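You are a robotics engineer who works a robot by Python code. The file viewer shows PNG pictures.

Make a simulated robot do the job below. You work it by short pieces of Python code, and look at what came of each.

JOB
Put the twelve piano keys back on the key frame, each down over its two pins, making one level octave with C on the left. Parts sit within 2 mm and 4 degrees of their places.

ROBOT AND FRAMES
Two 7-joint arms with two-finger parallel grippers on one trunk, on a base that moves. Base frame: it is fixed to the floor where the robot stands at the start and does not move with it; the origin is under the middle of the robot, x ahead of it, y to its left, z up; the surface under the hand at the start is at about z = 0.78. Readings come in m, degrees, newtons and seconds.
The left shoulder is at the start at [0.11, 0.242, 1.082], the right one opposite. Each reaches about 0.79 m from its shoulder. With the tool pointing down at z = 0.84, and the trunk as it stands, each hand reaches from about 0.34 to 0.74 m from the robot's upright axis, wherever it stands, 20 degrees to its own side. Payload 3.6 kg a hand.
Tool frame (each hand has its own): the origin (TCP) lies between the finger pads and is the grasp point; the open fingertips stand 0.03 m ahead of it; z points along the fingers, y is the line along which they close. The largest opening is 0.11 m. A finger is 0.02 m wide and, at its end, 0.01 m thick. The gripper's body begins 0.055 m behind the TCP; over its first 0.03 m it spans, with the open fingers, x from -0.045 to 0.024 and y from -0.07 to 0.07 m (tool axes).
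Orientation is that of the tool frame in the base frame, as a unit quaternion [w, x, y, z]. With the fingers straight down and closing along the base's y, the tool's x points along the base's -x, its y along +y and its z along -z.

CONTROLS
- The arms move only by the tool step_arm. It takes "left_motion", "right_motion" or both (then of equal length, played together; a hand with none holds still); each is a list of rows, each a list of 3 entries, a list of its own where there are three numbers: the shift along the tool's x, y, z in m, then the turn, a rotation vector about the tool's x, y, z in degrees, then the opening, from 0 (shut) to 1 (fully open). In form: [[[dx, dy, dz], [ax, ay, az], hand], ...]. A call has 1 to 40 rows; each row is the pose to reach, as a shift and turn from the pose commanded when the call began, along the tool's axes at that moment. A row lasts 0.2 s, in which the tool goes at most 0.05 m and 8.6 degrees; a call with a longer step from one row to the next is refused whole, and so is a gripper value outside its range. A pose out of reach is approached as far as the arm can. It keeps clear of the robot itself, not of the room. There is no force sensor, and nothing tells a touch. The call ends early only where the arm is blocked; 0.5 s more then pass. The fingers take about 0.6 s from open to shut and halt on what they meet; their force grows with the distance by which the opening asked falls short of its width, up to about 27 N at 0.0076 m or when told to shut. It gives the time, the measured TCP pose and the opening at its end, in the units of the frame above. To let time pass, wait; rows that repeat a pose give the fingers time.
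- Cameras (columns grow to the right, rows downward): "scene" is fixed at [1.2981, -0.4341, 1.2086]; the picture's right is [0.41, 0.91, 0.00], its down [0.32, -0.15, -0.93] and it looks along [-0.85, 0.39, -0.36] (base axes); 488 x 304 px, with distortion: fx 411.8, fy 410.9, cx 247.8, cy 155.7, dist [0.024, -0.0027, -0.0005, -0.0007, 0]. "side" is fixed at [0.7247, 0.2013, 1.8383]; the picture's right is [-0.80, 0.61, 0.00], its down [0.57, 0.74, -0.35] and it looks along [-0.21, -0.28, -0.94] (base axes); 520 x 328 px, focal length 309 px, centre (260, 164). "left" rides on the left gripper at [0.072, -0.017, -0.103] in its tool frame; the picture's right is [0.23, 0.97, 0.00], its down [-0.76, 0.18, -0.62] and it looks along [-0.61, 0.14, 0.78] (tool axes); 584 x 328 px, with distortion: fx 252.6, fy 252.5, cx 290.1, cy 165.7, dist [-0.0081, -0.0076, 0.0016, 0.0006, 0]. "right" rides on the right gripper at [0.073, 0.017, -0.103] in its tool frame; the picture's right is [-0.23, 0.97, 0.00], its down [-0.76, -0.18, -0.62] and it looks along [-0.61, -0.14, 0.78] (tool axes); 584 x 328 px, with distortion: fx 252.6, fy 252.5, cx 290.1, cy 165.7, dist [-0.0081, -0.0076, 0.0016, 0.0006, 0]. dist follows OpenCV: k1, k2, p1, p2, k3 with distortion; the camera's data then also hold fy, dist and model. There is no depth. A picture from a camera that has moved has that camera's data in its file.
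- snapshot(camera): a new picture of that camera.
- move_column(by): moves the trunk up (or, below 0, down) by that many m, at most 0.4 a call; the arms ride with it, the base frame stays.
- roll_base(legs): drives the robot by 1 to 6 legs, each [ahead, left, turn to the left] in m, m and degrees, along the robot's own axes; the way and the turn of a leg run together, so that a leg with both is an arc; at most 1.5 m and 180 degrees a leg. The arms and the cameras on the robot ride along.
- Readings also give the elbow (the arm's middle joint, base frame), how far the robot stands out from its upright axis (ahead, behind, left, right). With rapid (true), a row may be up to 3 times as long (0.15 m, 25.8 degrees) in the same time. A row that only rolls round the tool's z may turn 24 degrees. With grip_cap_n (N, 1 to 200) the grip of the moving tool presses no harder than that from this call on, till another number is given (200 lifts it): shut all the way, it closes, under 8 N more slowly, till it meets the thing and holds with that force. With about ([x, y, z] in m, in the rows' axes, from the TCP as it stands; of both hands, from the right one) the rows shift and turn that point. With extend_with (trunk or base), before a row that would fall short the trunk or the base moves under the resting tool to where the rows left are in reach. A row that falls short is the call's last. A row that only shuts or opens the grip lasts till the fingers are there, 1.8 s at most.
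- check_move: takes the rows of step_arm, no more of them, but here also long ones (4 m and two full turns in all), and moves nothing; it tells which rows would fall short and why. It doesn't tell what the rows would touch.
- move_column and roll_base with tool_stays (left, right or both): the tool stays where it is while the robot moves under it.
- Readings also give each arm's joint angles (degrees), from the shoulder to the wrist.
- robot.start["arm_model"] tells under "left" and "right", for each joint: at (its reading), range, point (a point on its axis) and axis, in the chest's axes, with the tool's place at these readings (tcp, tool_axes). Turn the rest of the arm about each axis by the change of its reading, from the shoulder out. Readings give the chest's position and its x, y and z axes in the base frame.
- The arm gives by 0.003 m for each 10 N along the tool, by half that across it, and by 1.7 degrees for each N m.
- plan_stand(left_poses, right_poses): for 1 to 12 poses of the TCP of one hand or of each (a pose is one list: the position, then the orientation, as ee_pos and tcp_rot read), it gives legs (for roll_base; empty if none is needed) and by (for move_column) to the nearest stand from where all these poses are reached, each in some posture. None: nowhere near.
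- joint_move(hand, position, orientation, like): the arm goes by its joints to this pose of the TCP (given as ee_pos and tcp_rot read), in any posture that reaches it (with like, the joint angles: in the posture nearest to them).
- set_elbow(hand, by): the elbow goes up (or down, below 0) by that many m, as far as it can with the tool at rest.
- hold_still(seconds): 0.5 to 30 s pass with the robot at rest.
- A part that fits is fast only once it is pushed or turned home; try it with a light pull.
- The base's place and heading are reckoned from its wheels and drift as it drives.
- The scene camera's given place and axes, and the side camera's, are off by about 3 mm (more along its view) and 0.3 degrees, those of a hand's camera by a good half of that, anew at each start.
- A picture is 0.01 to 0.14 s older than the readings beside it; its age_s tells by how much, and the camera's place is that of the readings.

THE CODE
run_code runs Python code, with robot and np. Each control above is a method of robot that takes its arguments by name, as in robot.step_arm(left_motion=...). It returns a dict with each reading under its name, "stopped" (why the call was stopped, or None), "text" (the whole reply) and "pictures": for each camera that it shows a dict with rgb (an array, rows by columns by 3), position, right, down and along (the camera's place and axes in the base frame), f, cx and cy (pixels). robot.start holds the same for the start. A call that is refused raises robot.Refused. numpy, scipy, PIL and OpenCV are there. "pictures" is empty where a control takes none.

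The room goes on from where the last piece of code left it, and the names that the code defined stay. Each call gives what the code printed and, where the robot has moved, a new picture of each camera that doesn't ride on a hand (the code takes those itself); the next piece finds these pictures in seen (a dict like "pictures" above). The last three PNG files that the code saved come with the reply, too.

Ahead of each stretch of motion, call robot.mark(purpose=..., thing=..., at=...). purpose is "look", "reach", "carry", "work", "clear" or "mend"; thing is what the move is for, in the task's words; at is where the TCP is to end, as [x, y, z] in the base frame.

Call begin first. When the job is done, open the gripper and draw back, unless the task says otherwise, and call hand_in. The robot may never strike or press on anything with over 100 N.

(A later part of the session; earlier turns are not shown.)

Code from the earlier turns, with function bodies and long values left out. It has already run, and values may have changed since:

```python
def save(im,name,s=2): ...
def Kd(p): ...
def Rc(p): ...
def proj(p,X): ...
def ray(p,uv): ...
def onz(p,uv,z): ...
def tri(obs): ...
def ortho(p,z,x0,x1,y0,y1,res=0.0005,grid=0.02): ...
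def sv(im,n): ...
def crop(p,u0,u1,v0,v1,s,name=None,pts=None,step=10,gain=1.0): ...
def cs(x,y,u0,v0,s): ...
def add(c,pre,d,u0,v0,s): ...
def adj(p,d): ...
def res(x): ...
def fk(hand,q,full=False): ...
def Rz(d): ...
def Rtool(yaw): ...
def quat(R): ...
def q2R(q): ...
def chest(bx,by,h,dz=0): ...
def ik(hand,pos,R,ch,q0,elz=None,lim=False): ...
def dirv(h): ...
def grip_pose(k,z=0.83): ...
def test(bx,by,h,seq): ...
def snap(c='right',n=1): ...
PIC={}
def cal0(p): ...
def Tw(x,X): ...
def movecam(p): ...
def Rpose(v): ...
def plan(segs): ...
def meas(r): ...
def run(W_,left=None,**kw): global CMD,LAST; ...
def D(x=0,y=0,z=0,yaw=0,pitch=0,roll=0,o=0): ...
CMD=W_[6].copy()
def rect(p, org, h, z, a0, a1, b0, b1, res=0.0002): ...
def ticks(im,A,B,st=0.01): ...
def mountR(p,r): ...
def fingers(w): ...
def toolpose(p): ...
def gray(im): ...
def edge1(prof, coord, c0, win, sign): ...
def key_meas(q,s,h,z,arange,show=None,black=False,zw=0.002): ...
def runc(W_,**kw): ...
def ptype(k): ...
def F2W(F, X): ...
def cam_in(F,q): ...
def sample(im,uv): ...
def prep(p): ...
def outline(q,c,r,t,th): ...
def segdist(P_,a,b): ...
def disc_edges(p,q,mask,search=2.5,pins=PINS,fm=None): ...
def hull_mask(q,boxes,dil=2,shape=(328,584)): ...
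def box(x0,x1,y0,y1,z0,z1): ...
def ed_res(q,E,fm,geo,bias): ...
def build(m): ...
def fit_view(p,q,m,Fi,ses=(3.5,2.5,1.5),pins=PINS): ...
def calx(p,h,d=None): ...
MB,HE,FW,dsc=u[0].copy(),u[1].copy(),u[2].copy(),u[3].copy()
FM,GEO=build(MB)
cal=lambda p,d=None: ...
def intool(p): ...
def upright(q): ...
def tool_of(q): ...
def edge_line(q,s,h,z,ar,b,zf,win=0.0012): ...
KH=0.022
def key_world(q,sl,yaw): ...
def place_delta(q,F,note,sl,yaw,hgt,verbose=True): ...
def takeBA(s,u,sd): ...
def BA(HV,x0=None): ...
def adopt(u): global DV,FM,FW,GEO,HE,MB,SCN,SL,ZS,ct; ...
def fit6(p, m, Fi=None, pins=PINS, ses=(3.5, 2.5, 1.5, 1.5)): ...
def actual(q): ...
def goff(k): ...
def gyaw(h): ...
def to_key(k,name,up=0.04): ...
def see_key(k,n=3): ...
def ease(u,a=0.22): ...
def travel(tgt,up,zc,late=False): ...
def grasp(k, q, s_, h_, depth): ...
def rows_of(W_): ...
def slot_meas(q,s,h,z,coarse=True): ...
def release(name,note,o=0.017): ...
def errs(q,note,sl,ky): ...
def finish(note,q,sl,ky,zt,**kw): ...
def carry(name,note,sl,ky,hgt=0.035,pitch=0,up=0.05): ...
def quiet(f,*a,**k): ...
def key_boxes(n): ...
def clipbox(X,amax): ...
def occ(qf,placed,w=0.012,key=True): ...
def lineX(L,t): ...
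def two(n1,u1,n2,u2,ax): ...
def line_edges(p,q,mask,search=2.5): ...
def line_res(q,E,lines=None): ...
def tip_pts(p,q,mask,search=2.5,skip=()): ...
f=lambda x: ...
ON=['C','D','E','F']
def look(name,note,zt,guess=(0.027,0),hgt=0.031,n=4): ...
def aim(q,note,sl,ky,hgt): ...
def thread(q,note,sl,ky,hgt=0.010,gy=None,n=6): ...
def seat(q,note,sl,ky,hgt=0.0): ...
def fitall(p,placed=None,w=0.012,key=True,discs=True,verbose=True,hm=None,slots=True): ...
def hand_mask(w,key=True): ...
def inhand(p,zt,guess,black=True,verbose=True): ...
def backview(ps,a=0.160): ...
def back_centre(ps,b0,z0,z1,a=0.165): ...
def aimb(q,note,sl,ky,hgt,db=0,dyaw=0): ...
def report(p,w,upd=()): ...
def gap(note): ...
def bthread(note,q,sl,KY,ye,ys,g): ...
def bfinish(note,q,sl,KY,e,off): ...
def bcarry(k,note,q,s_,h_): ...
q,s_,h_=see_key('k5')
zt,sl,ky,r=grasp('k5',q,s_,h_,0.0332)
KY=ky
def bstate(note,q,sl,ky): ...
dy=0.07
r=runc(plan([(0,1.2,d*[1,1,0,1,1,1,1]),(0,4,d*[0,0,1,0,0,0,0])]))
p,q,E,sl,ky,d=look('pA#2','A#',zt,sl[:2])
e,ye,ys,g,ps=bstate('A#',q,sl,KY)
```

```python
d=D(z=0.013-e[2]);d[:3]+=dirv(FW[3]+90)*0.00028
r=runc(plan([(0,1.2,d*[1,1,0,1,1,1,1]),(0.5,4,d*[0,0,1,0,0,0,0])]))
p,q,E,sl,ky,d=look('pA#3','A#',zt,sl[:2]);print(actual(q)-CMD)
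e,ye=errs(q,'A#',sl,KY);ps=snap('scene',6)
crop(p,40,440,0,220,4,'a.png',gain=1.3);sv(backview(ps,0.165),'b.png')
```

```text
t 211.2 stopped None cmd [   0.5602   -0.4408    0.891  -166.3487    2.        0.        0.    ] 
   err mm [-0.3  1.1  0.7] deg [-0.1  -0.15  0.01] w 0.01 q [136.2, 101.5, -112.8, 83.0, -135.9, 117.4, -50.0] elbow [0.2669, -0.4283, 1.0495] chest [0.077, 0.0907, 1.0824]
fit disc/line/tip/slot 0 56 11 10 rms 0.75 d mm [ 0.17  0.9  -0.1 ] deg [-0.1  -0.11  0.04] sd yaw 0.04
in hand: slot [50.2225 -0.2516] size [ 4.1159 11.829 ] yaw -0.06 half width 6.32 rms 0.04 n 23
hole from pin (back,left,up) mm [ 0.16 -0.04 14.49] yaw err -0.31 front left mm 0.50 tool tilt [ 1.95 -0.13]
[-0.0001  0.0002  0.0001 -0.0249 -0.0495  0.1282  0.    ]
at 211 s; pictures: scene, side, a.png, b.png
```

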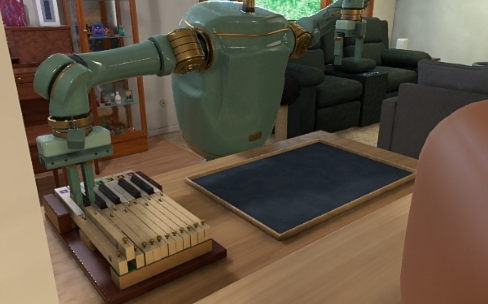

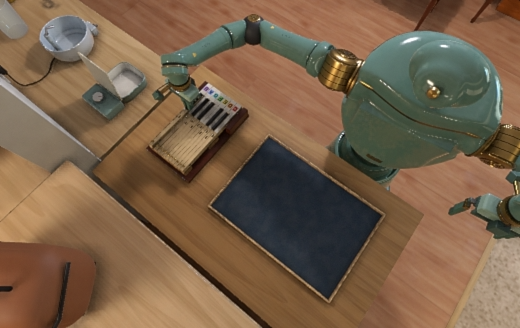

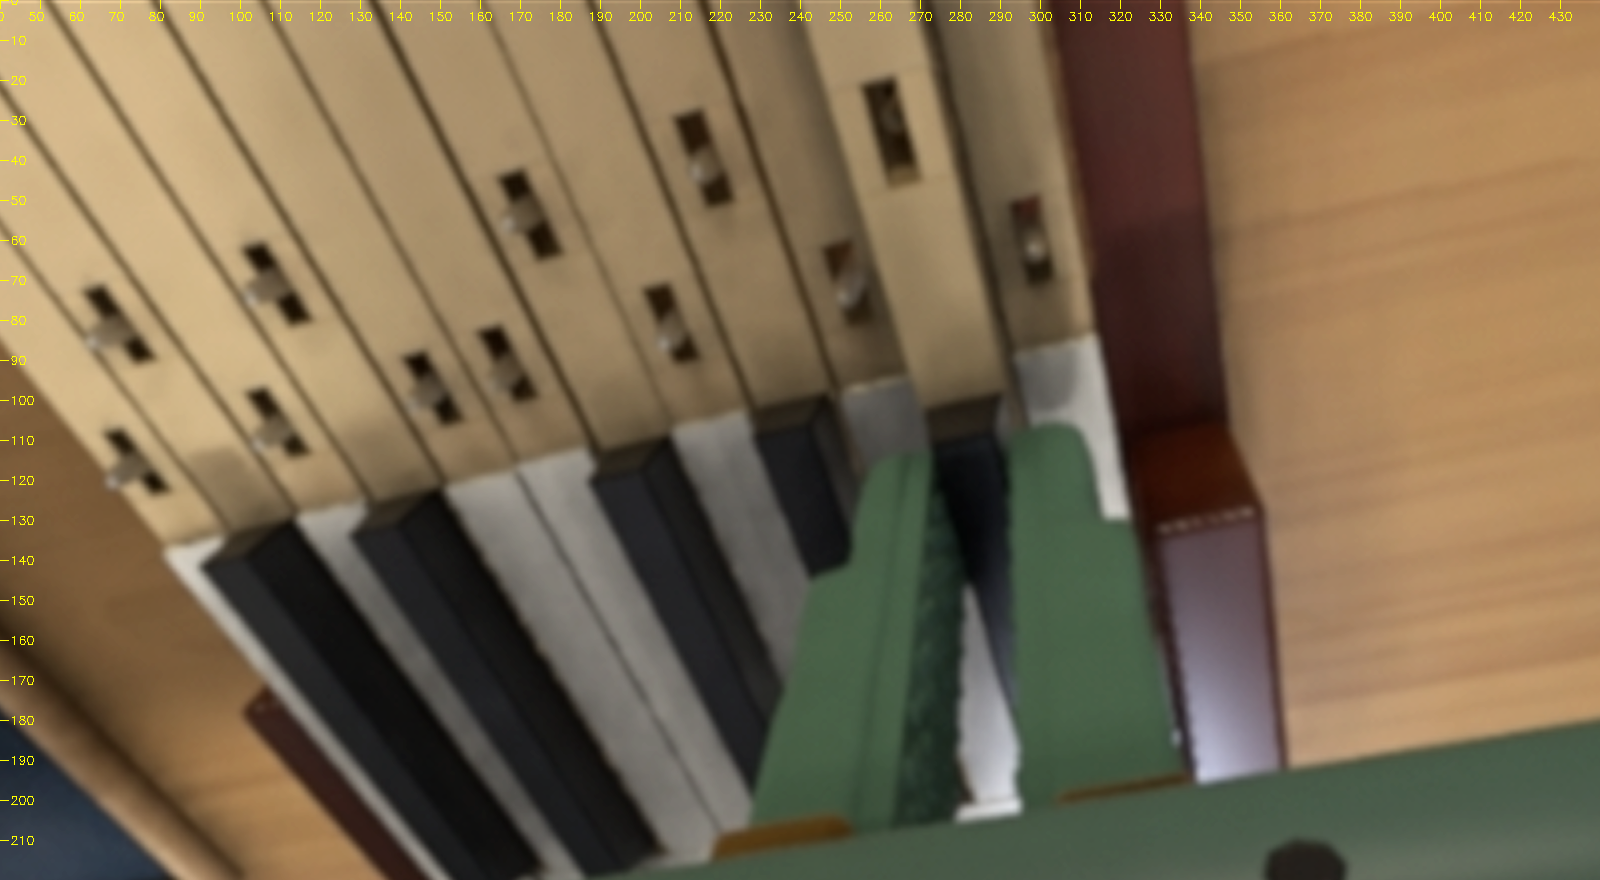

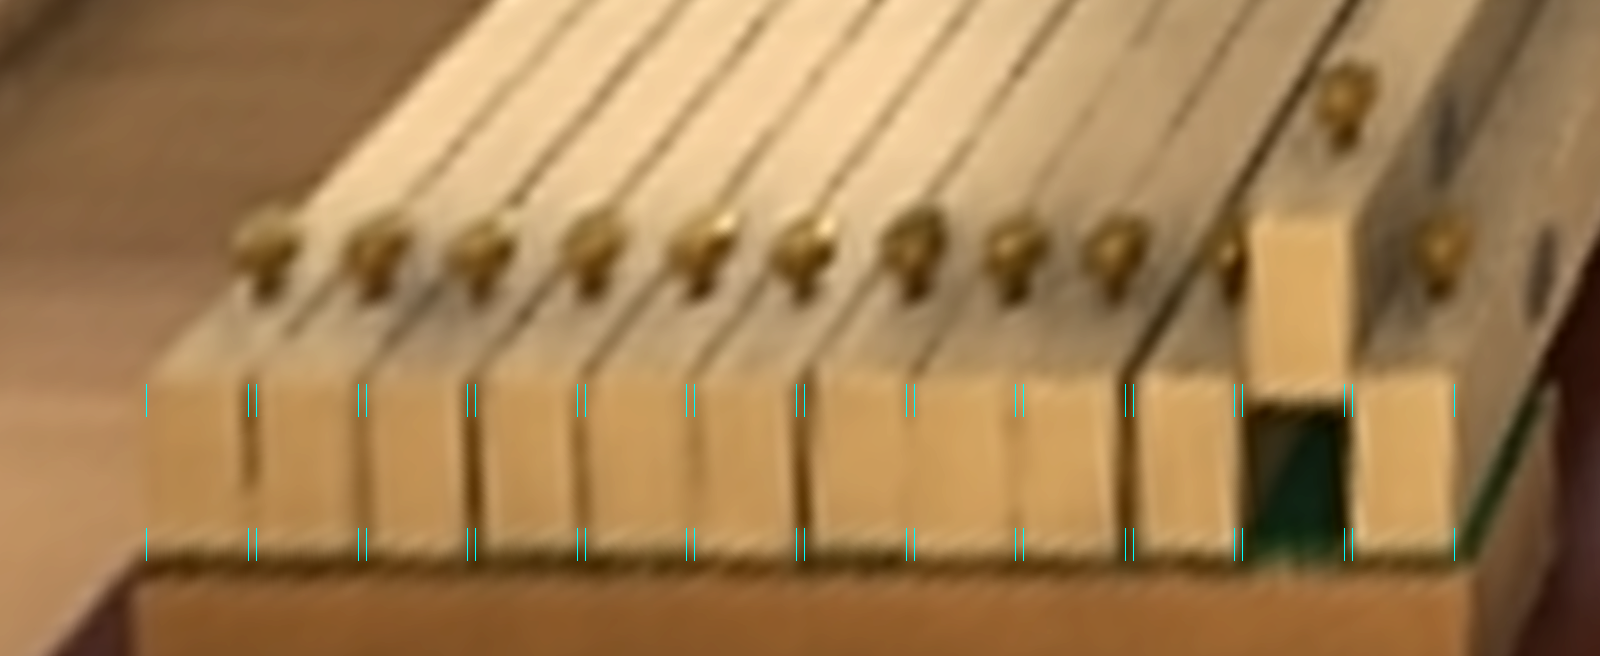

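```python
hv=np.diag([1.,-1,-1])@(sl-[0,0,KH])
w0=CMD.copy();rows=[]
for t in range(1,6):
    w=w0.copy();w[4]=w0[4]*(1-ease(t/3.5));w[3]+=0.05*ease(t/2)
    hole=w0[:3]+Rpose(w0)@hv+np.array([0,0,0.0008-e[2]+0.0003])*ease(t/5)
    w[:3]=hole-Rpose(w)@hv;rows.append(w)
r=runc(np.array(rows))
p,q,E,sl,ky,d=look('pA#4','A#',zt,sl[:2]);print(actual(q)-CMD)
ps=snap('scene',6)
crop(p,40,440,0,220,4,'a.png',gain=1.3);sv(backview(ps,0.165),'b.png')
```

```text
t 212.4 stopped None cmd [   0.5621   -0.4404    0.8793 -166.2987    0.        0.        0.    ] 
   err mm [-0.1  0.3 -0.2] deg [0.08 0.   0.  ] w 0.01 q [135.2, 99.9, -115.2, 81.4, -134.0, 115.3, -48.8] elbow [0.2727, -0.4263, 1.0519] chest [0.0769, 0.0907, 1.0825]
fit disc/line/tip/slot 0 51 10 11 rms 0.54 d mm [-0.42 -0.13 -2.23] deg [-0.02 -0.13  0.12] sd yaw 0.03
in hand: slot [50.2754 -0.2038] size [ 4.3746 11.7561] yaw 0.26 half width 6.30 rms 0.41 n 23
hole from pin (back,left,up) mm [0.66 0.07 0.5 ] yaw err 0.15 front left mm -0.19 tool tilt [0.03 0.04]
[ 0.0002  0.0004 -0.0006  0.0611  0.0276 -0.0437  0.    ]
at 212 s; pictures: scene, side, a.png, b.png
```

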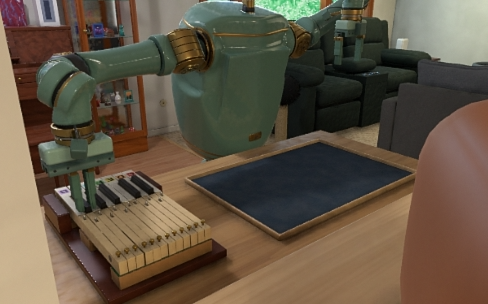

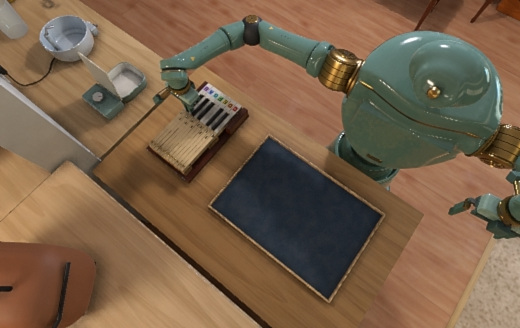

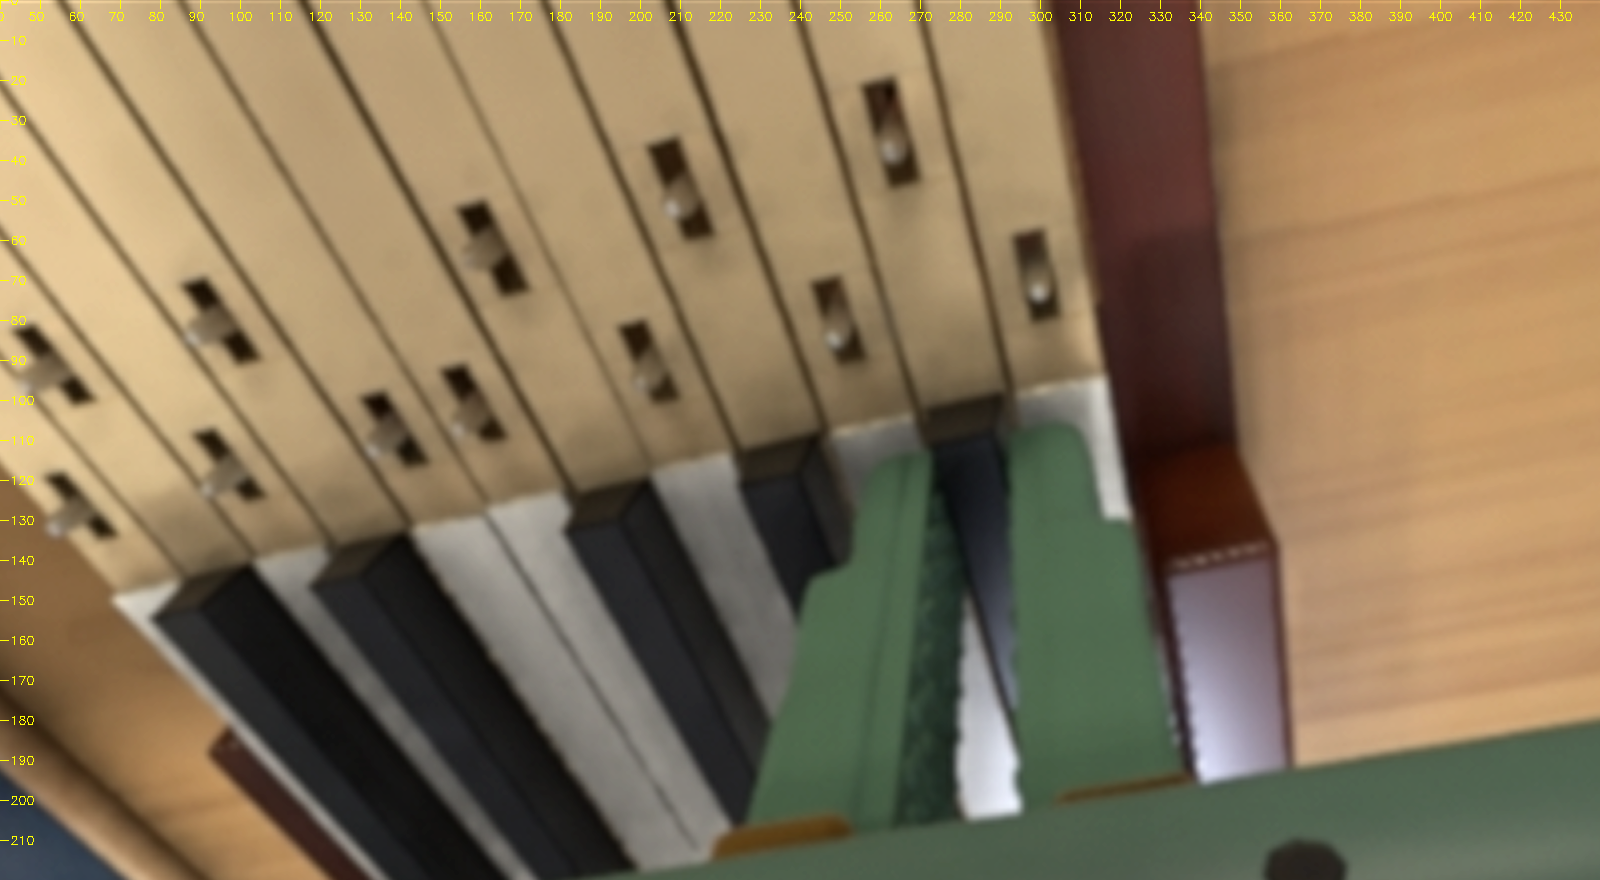

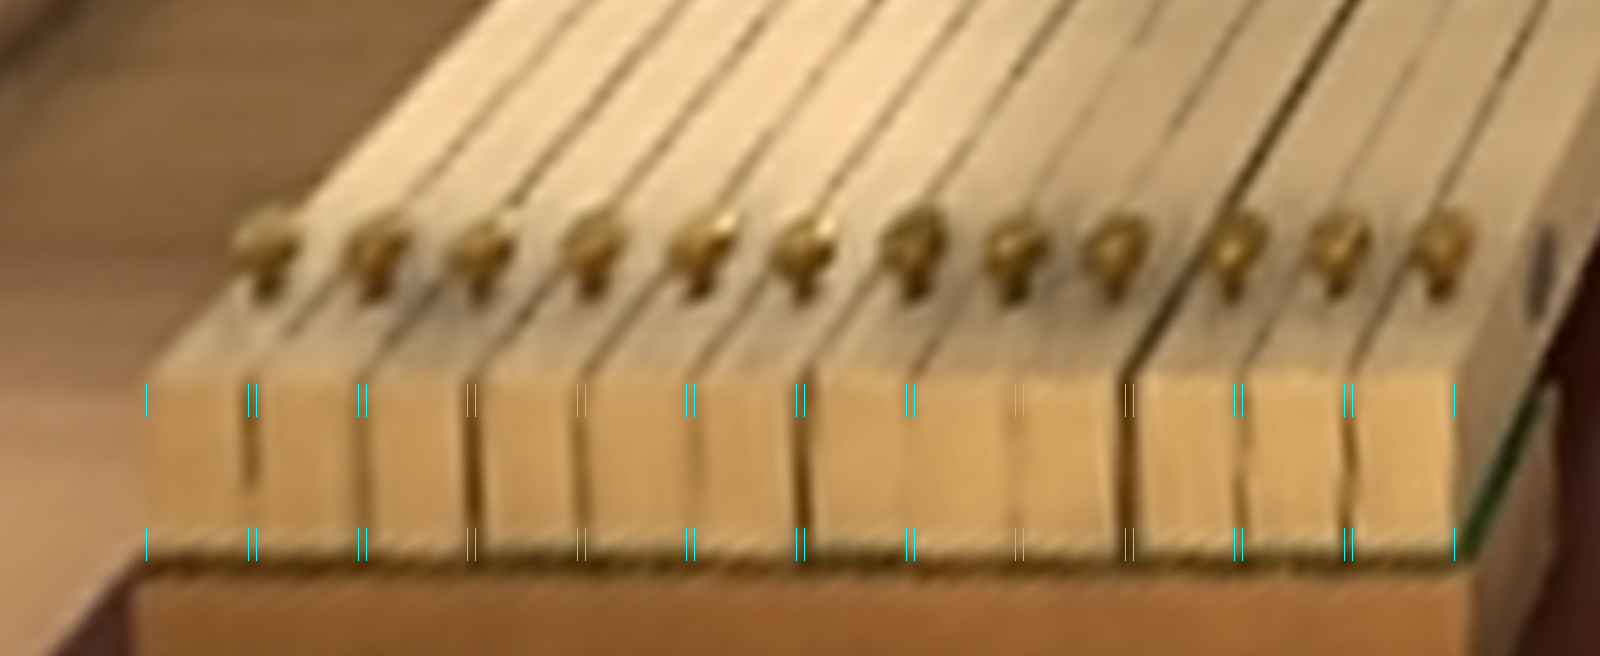

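```python
p=release('black key','A#',0.016); ON.append('A#'); report(p,0.016,['A#'])
sv(p['rgb'],'a.png')
```

```text
t 213.0 stopped None cmd [   0.5621   -0.4404    0.8793 -166.2987    0.        0.        0.016 ] 
   err mm [1.9 0.5 0.9] deg [ 0.19 -0.23  0.03] w 0.0159 q [135.1, 99.8, -115.3, 81.2, -133.8, 115.2, -48.8] elbow [0.2731, -0.4272, 1.053] chest [0.077, 0.0907, 1.0825]
slots from pins {'C': [0.22, 0.27], 'D': [0.59, 0.14], 'E': [-0.28, -0.13], 'F': [0.64, 0.14], 'G': [0.5, 0.33], 'A': [0.01, 0.12], 'B': [-0.32, 0.09], 'C#': [0.31, 0.32], 'D#': [-0.34, 0.06], 'F#': [-0.47, -0.25], 'G#': [0.5, 0.32], 'A#': [0.55, 0.17]}
at 213 s; pictures: scene, side, a.png
```

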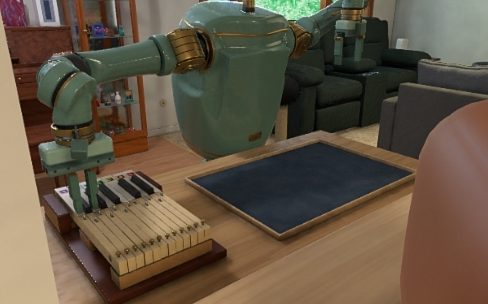

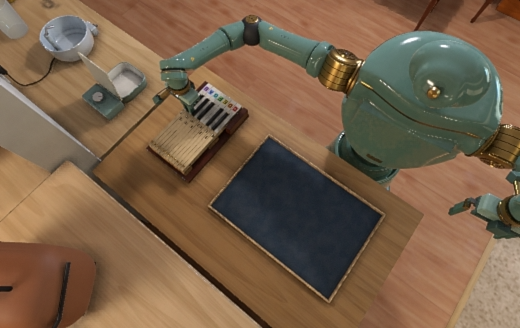

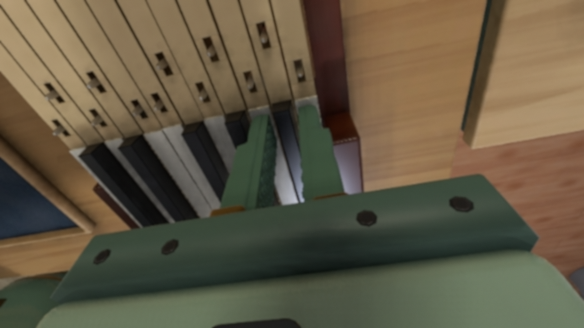

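```python
Wp=plan([(0,6,D(z=0.135)),(2.5,7,D(x=-0.03,y=0.01)),(2.6,7,D(o=0.094))])
print(np.round(Wp,4))
robot.mark(purpose='clear',thing='piano keys',at=[float(v) for v in Wp[-1,:3]])
r=runc(Wp)
p=snap(n=4);PIC['final']=p
sv(p['rgb'],'a.png')
ps=snap('scene',8);PIC['final_scene']=ps
crop(ps,30,230,150,290,6,'b.png',gain=1.3)
sv(backview(ps,0.165),'c.png')
```

```text
[[   0.5621   -0.4404    0.8903 -166.2987    0.        0.        0.016 ]
 [   0.5621   -0.4404    0.918  -166.2987    0.        0.        0.016 ]
 [   0.561    -0.44      0.9468 -166.2987    0.        0.        0.0183]
 [   0.5535   -0.4375    0.9757 -166.2987    0.        0.        0.0411]
 [   0.5449   -0.4347    1.0034 -166.2987    0.        0.        0.0685]
 [   0.5364   -0.4318    1.0143 -166.2987    0.        0.        0.0959]
 [   0.5321   -0.4304    1.0143 -166.2987    0.        0.        0.11  ]]
t 214.7 stopped None cmd [   0.5321   -0.4304    1.0143 -166.2987    0.        0.        0.11  ] 
   err mm [ 1.  -0.6  1.1] deg [-0.03  0.03  0.23] w 0.1097 q [122.7, 98.6, -81.5, 85.2, -163.1, 157.1, -75.6] elbow [0.2687, -0.4298, 1.0796] chest [0.0739, 0.0898, 1.0888]
at 215 s; pictures: scene, side, a.png, b.png, c.png
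```

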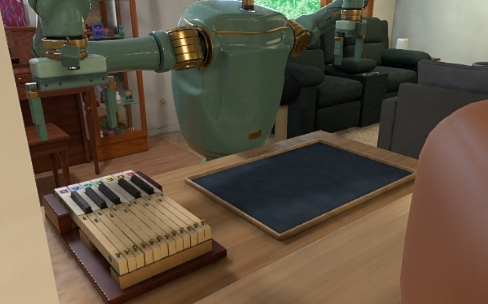

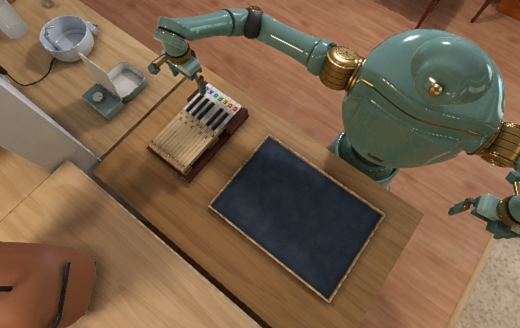

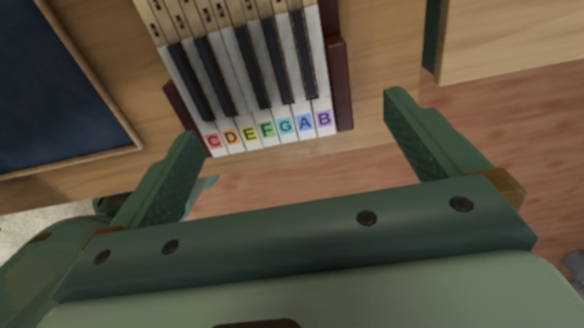

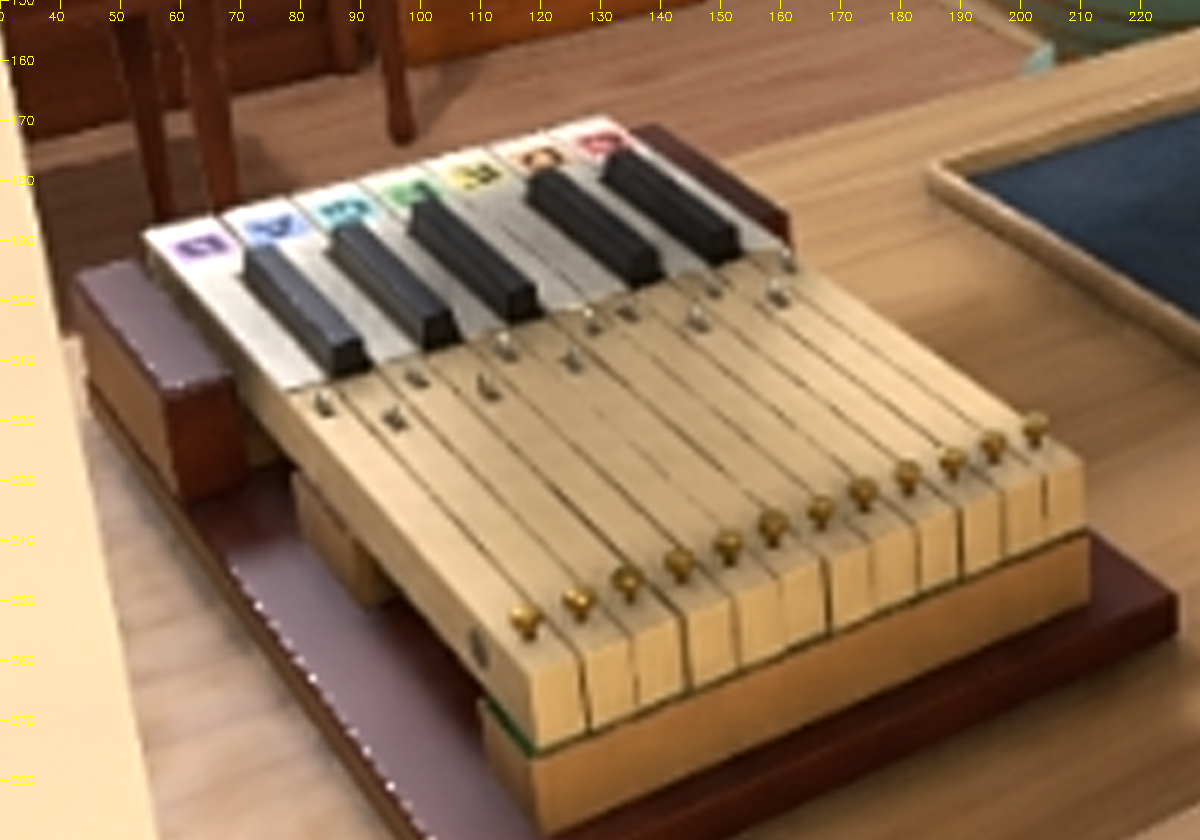

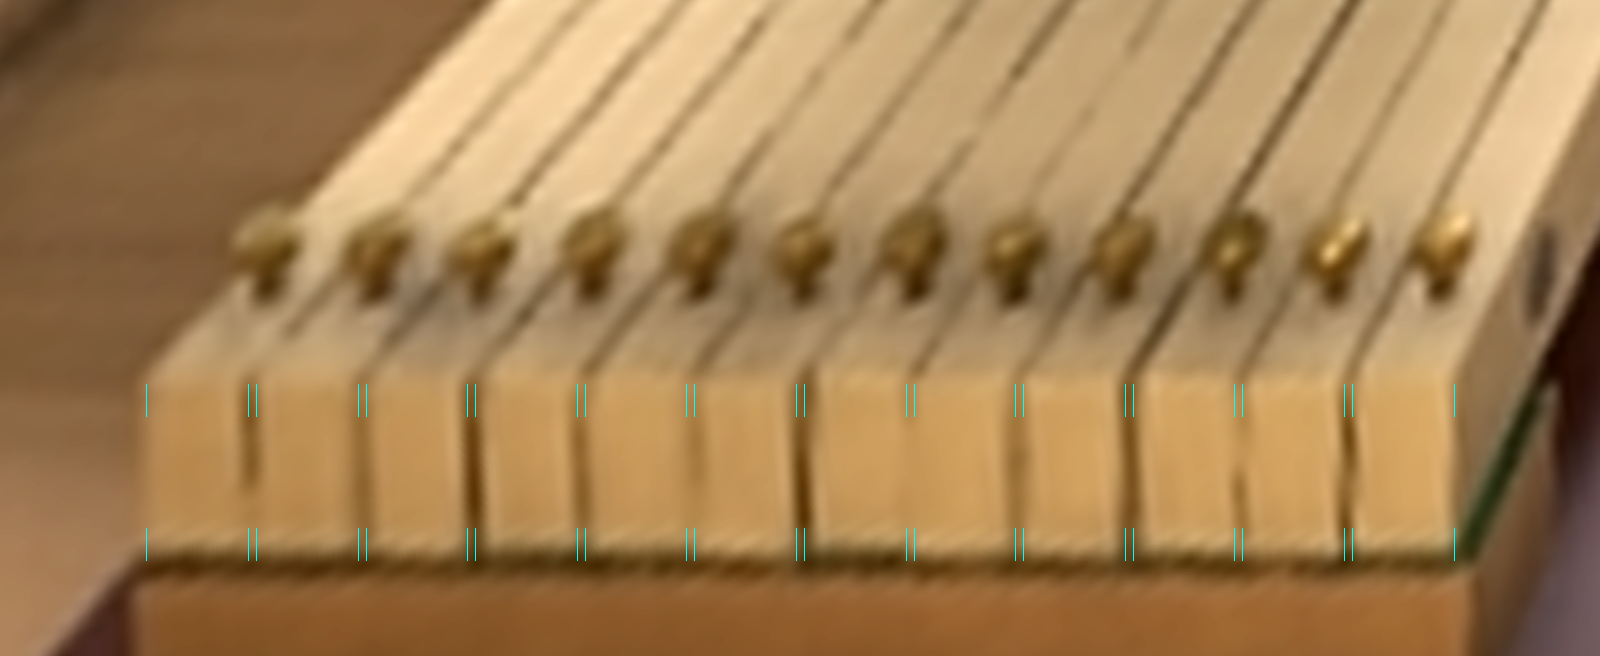

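```python
crop(PIC['final'],130,370,0,170,6,'a.png')
pd=snap('side',8)
crop(pd,135,265,70,190,8,'b.png',gain=1.2)
```

```text
at 215 s; pictures: a.png, b.png
```

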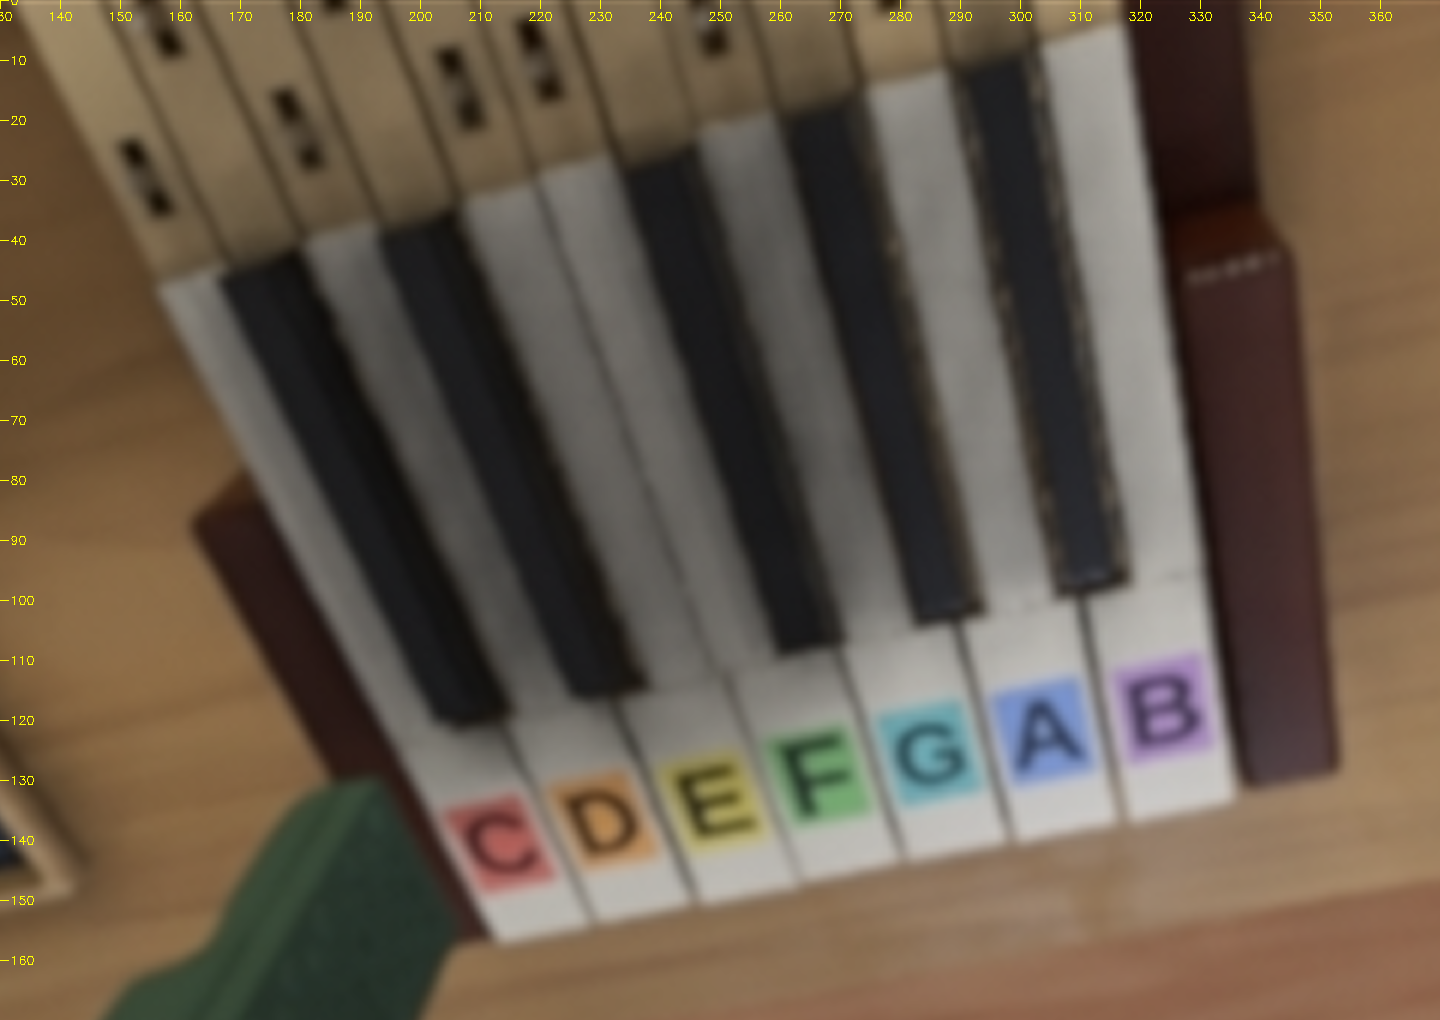

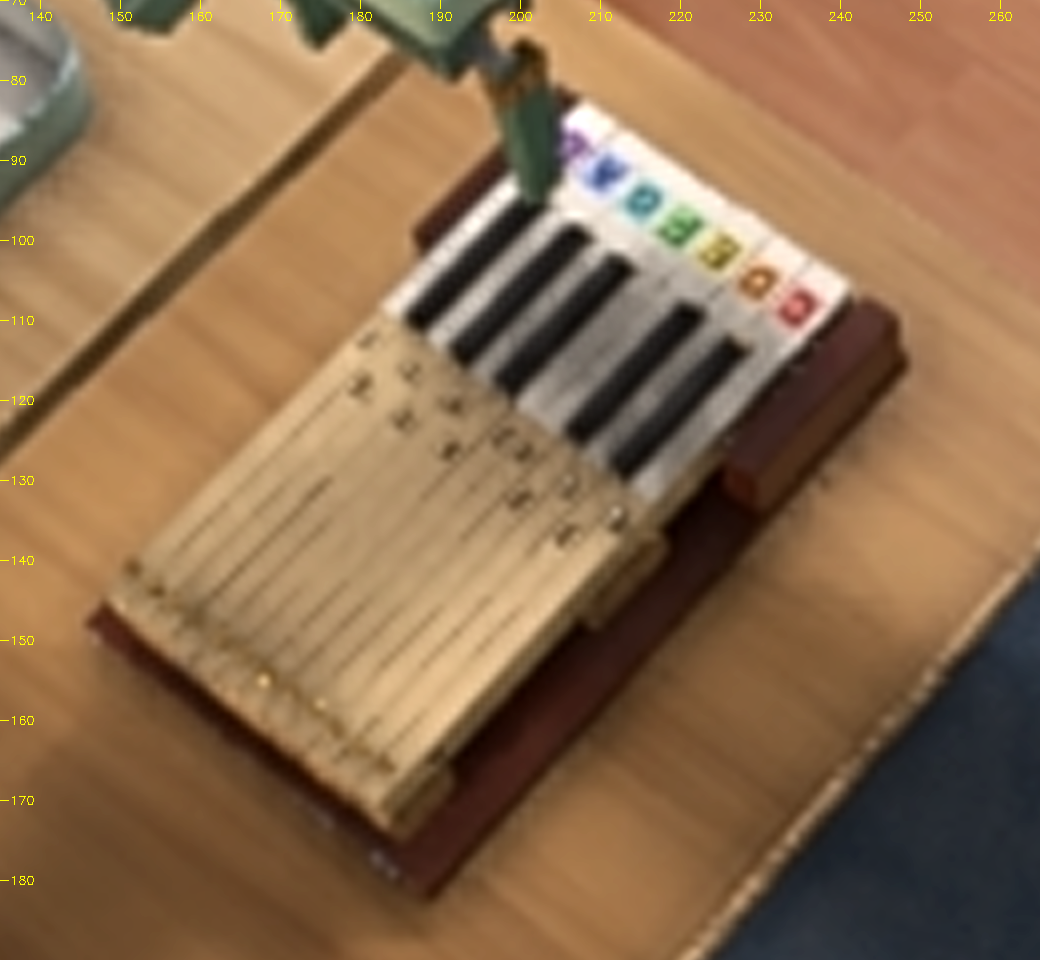

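Request:
hand_in()

```text
Handed in.
```

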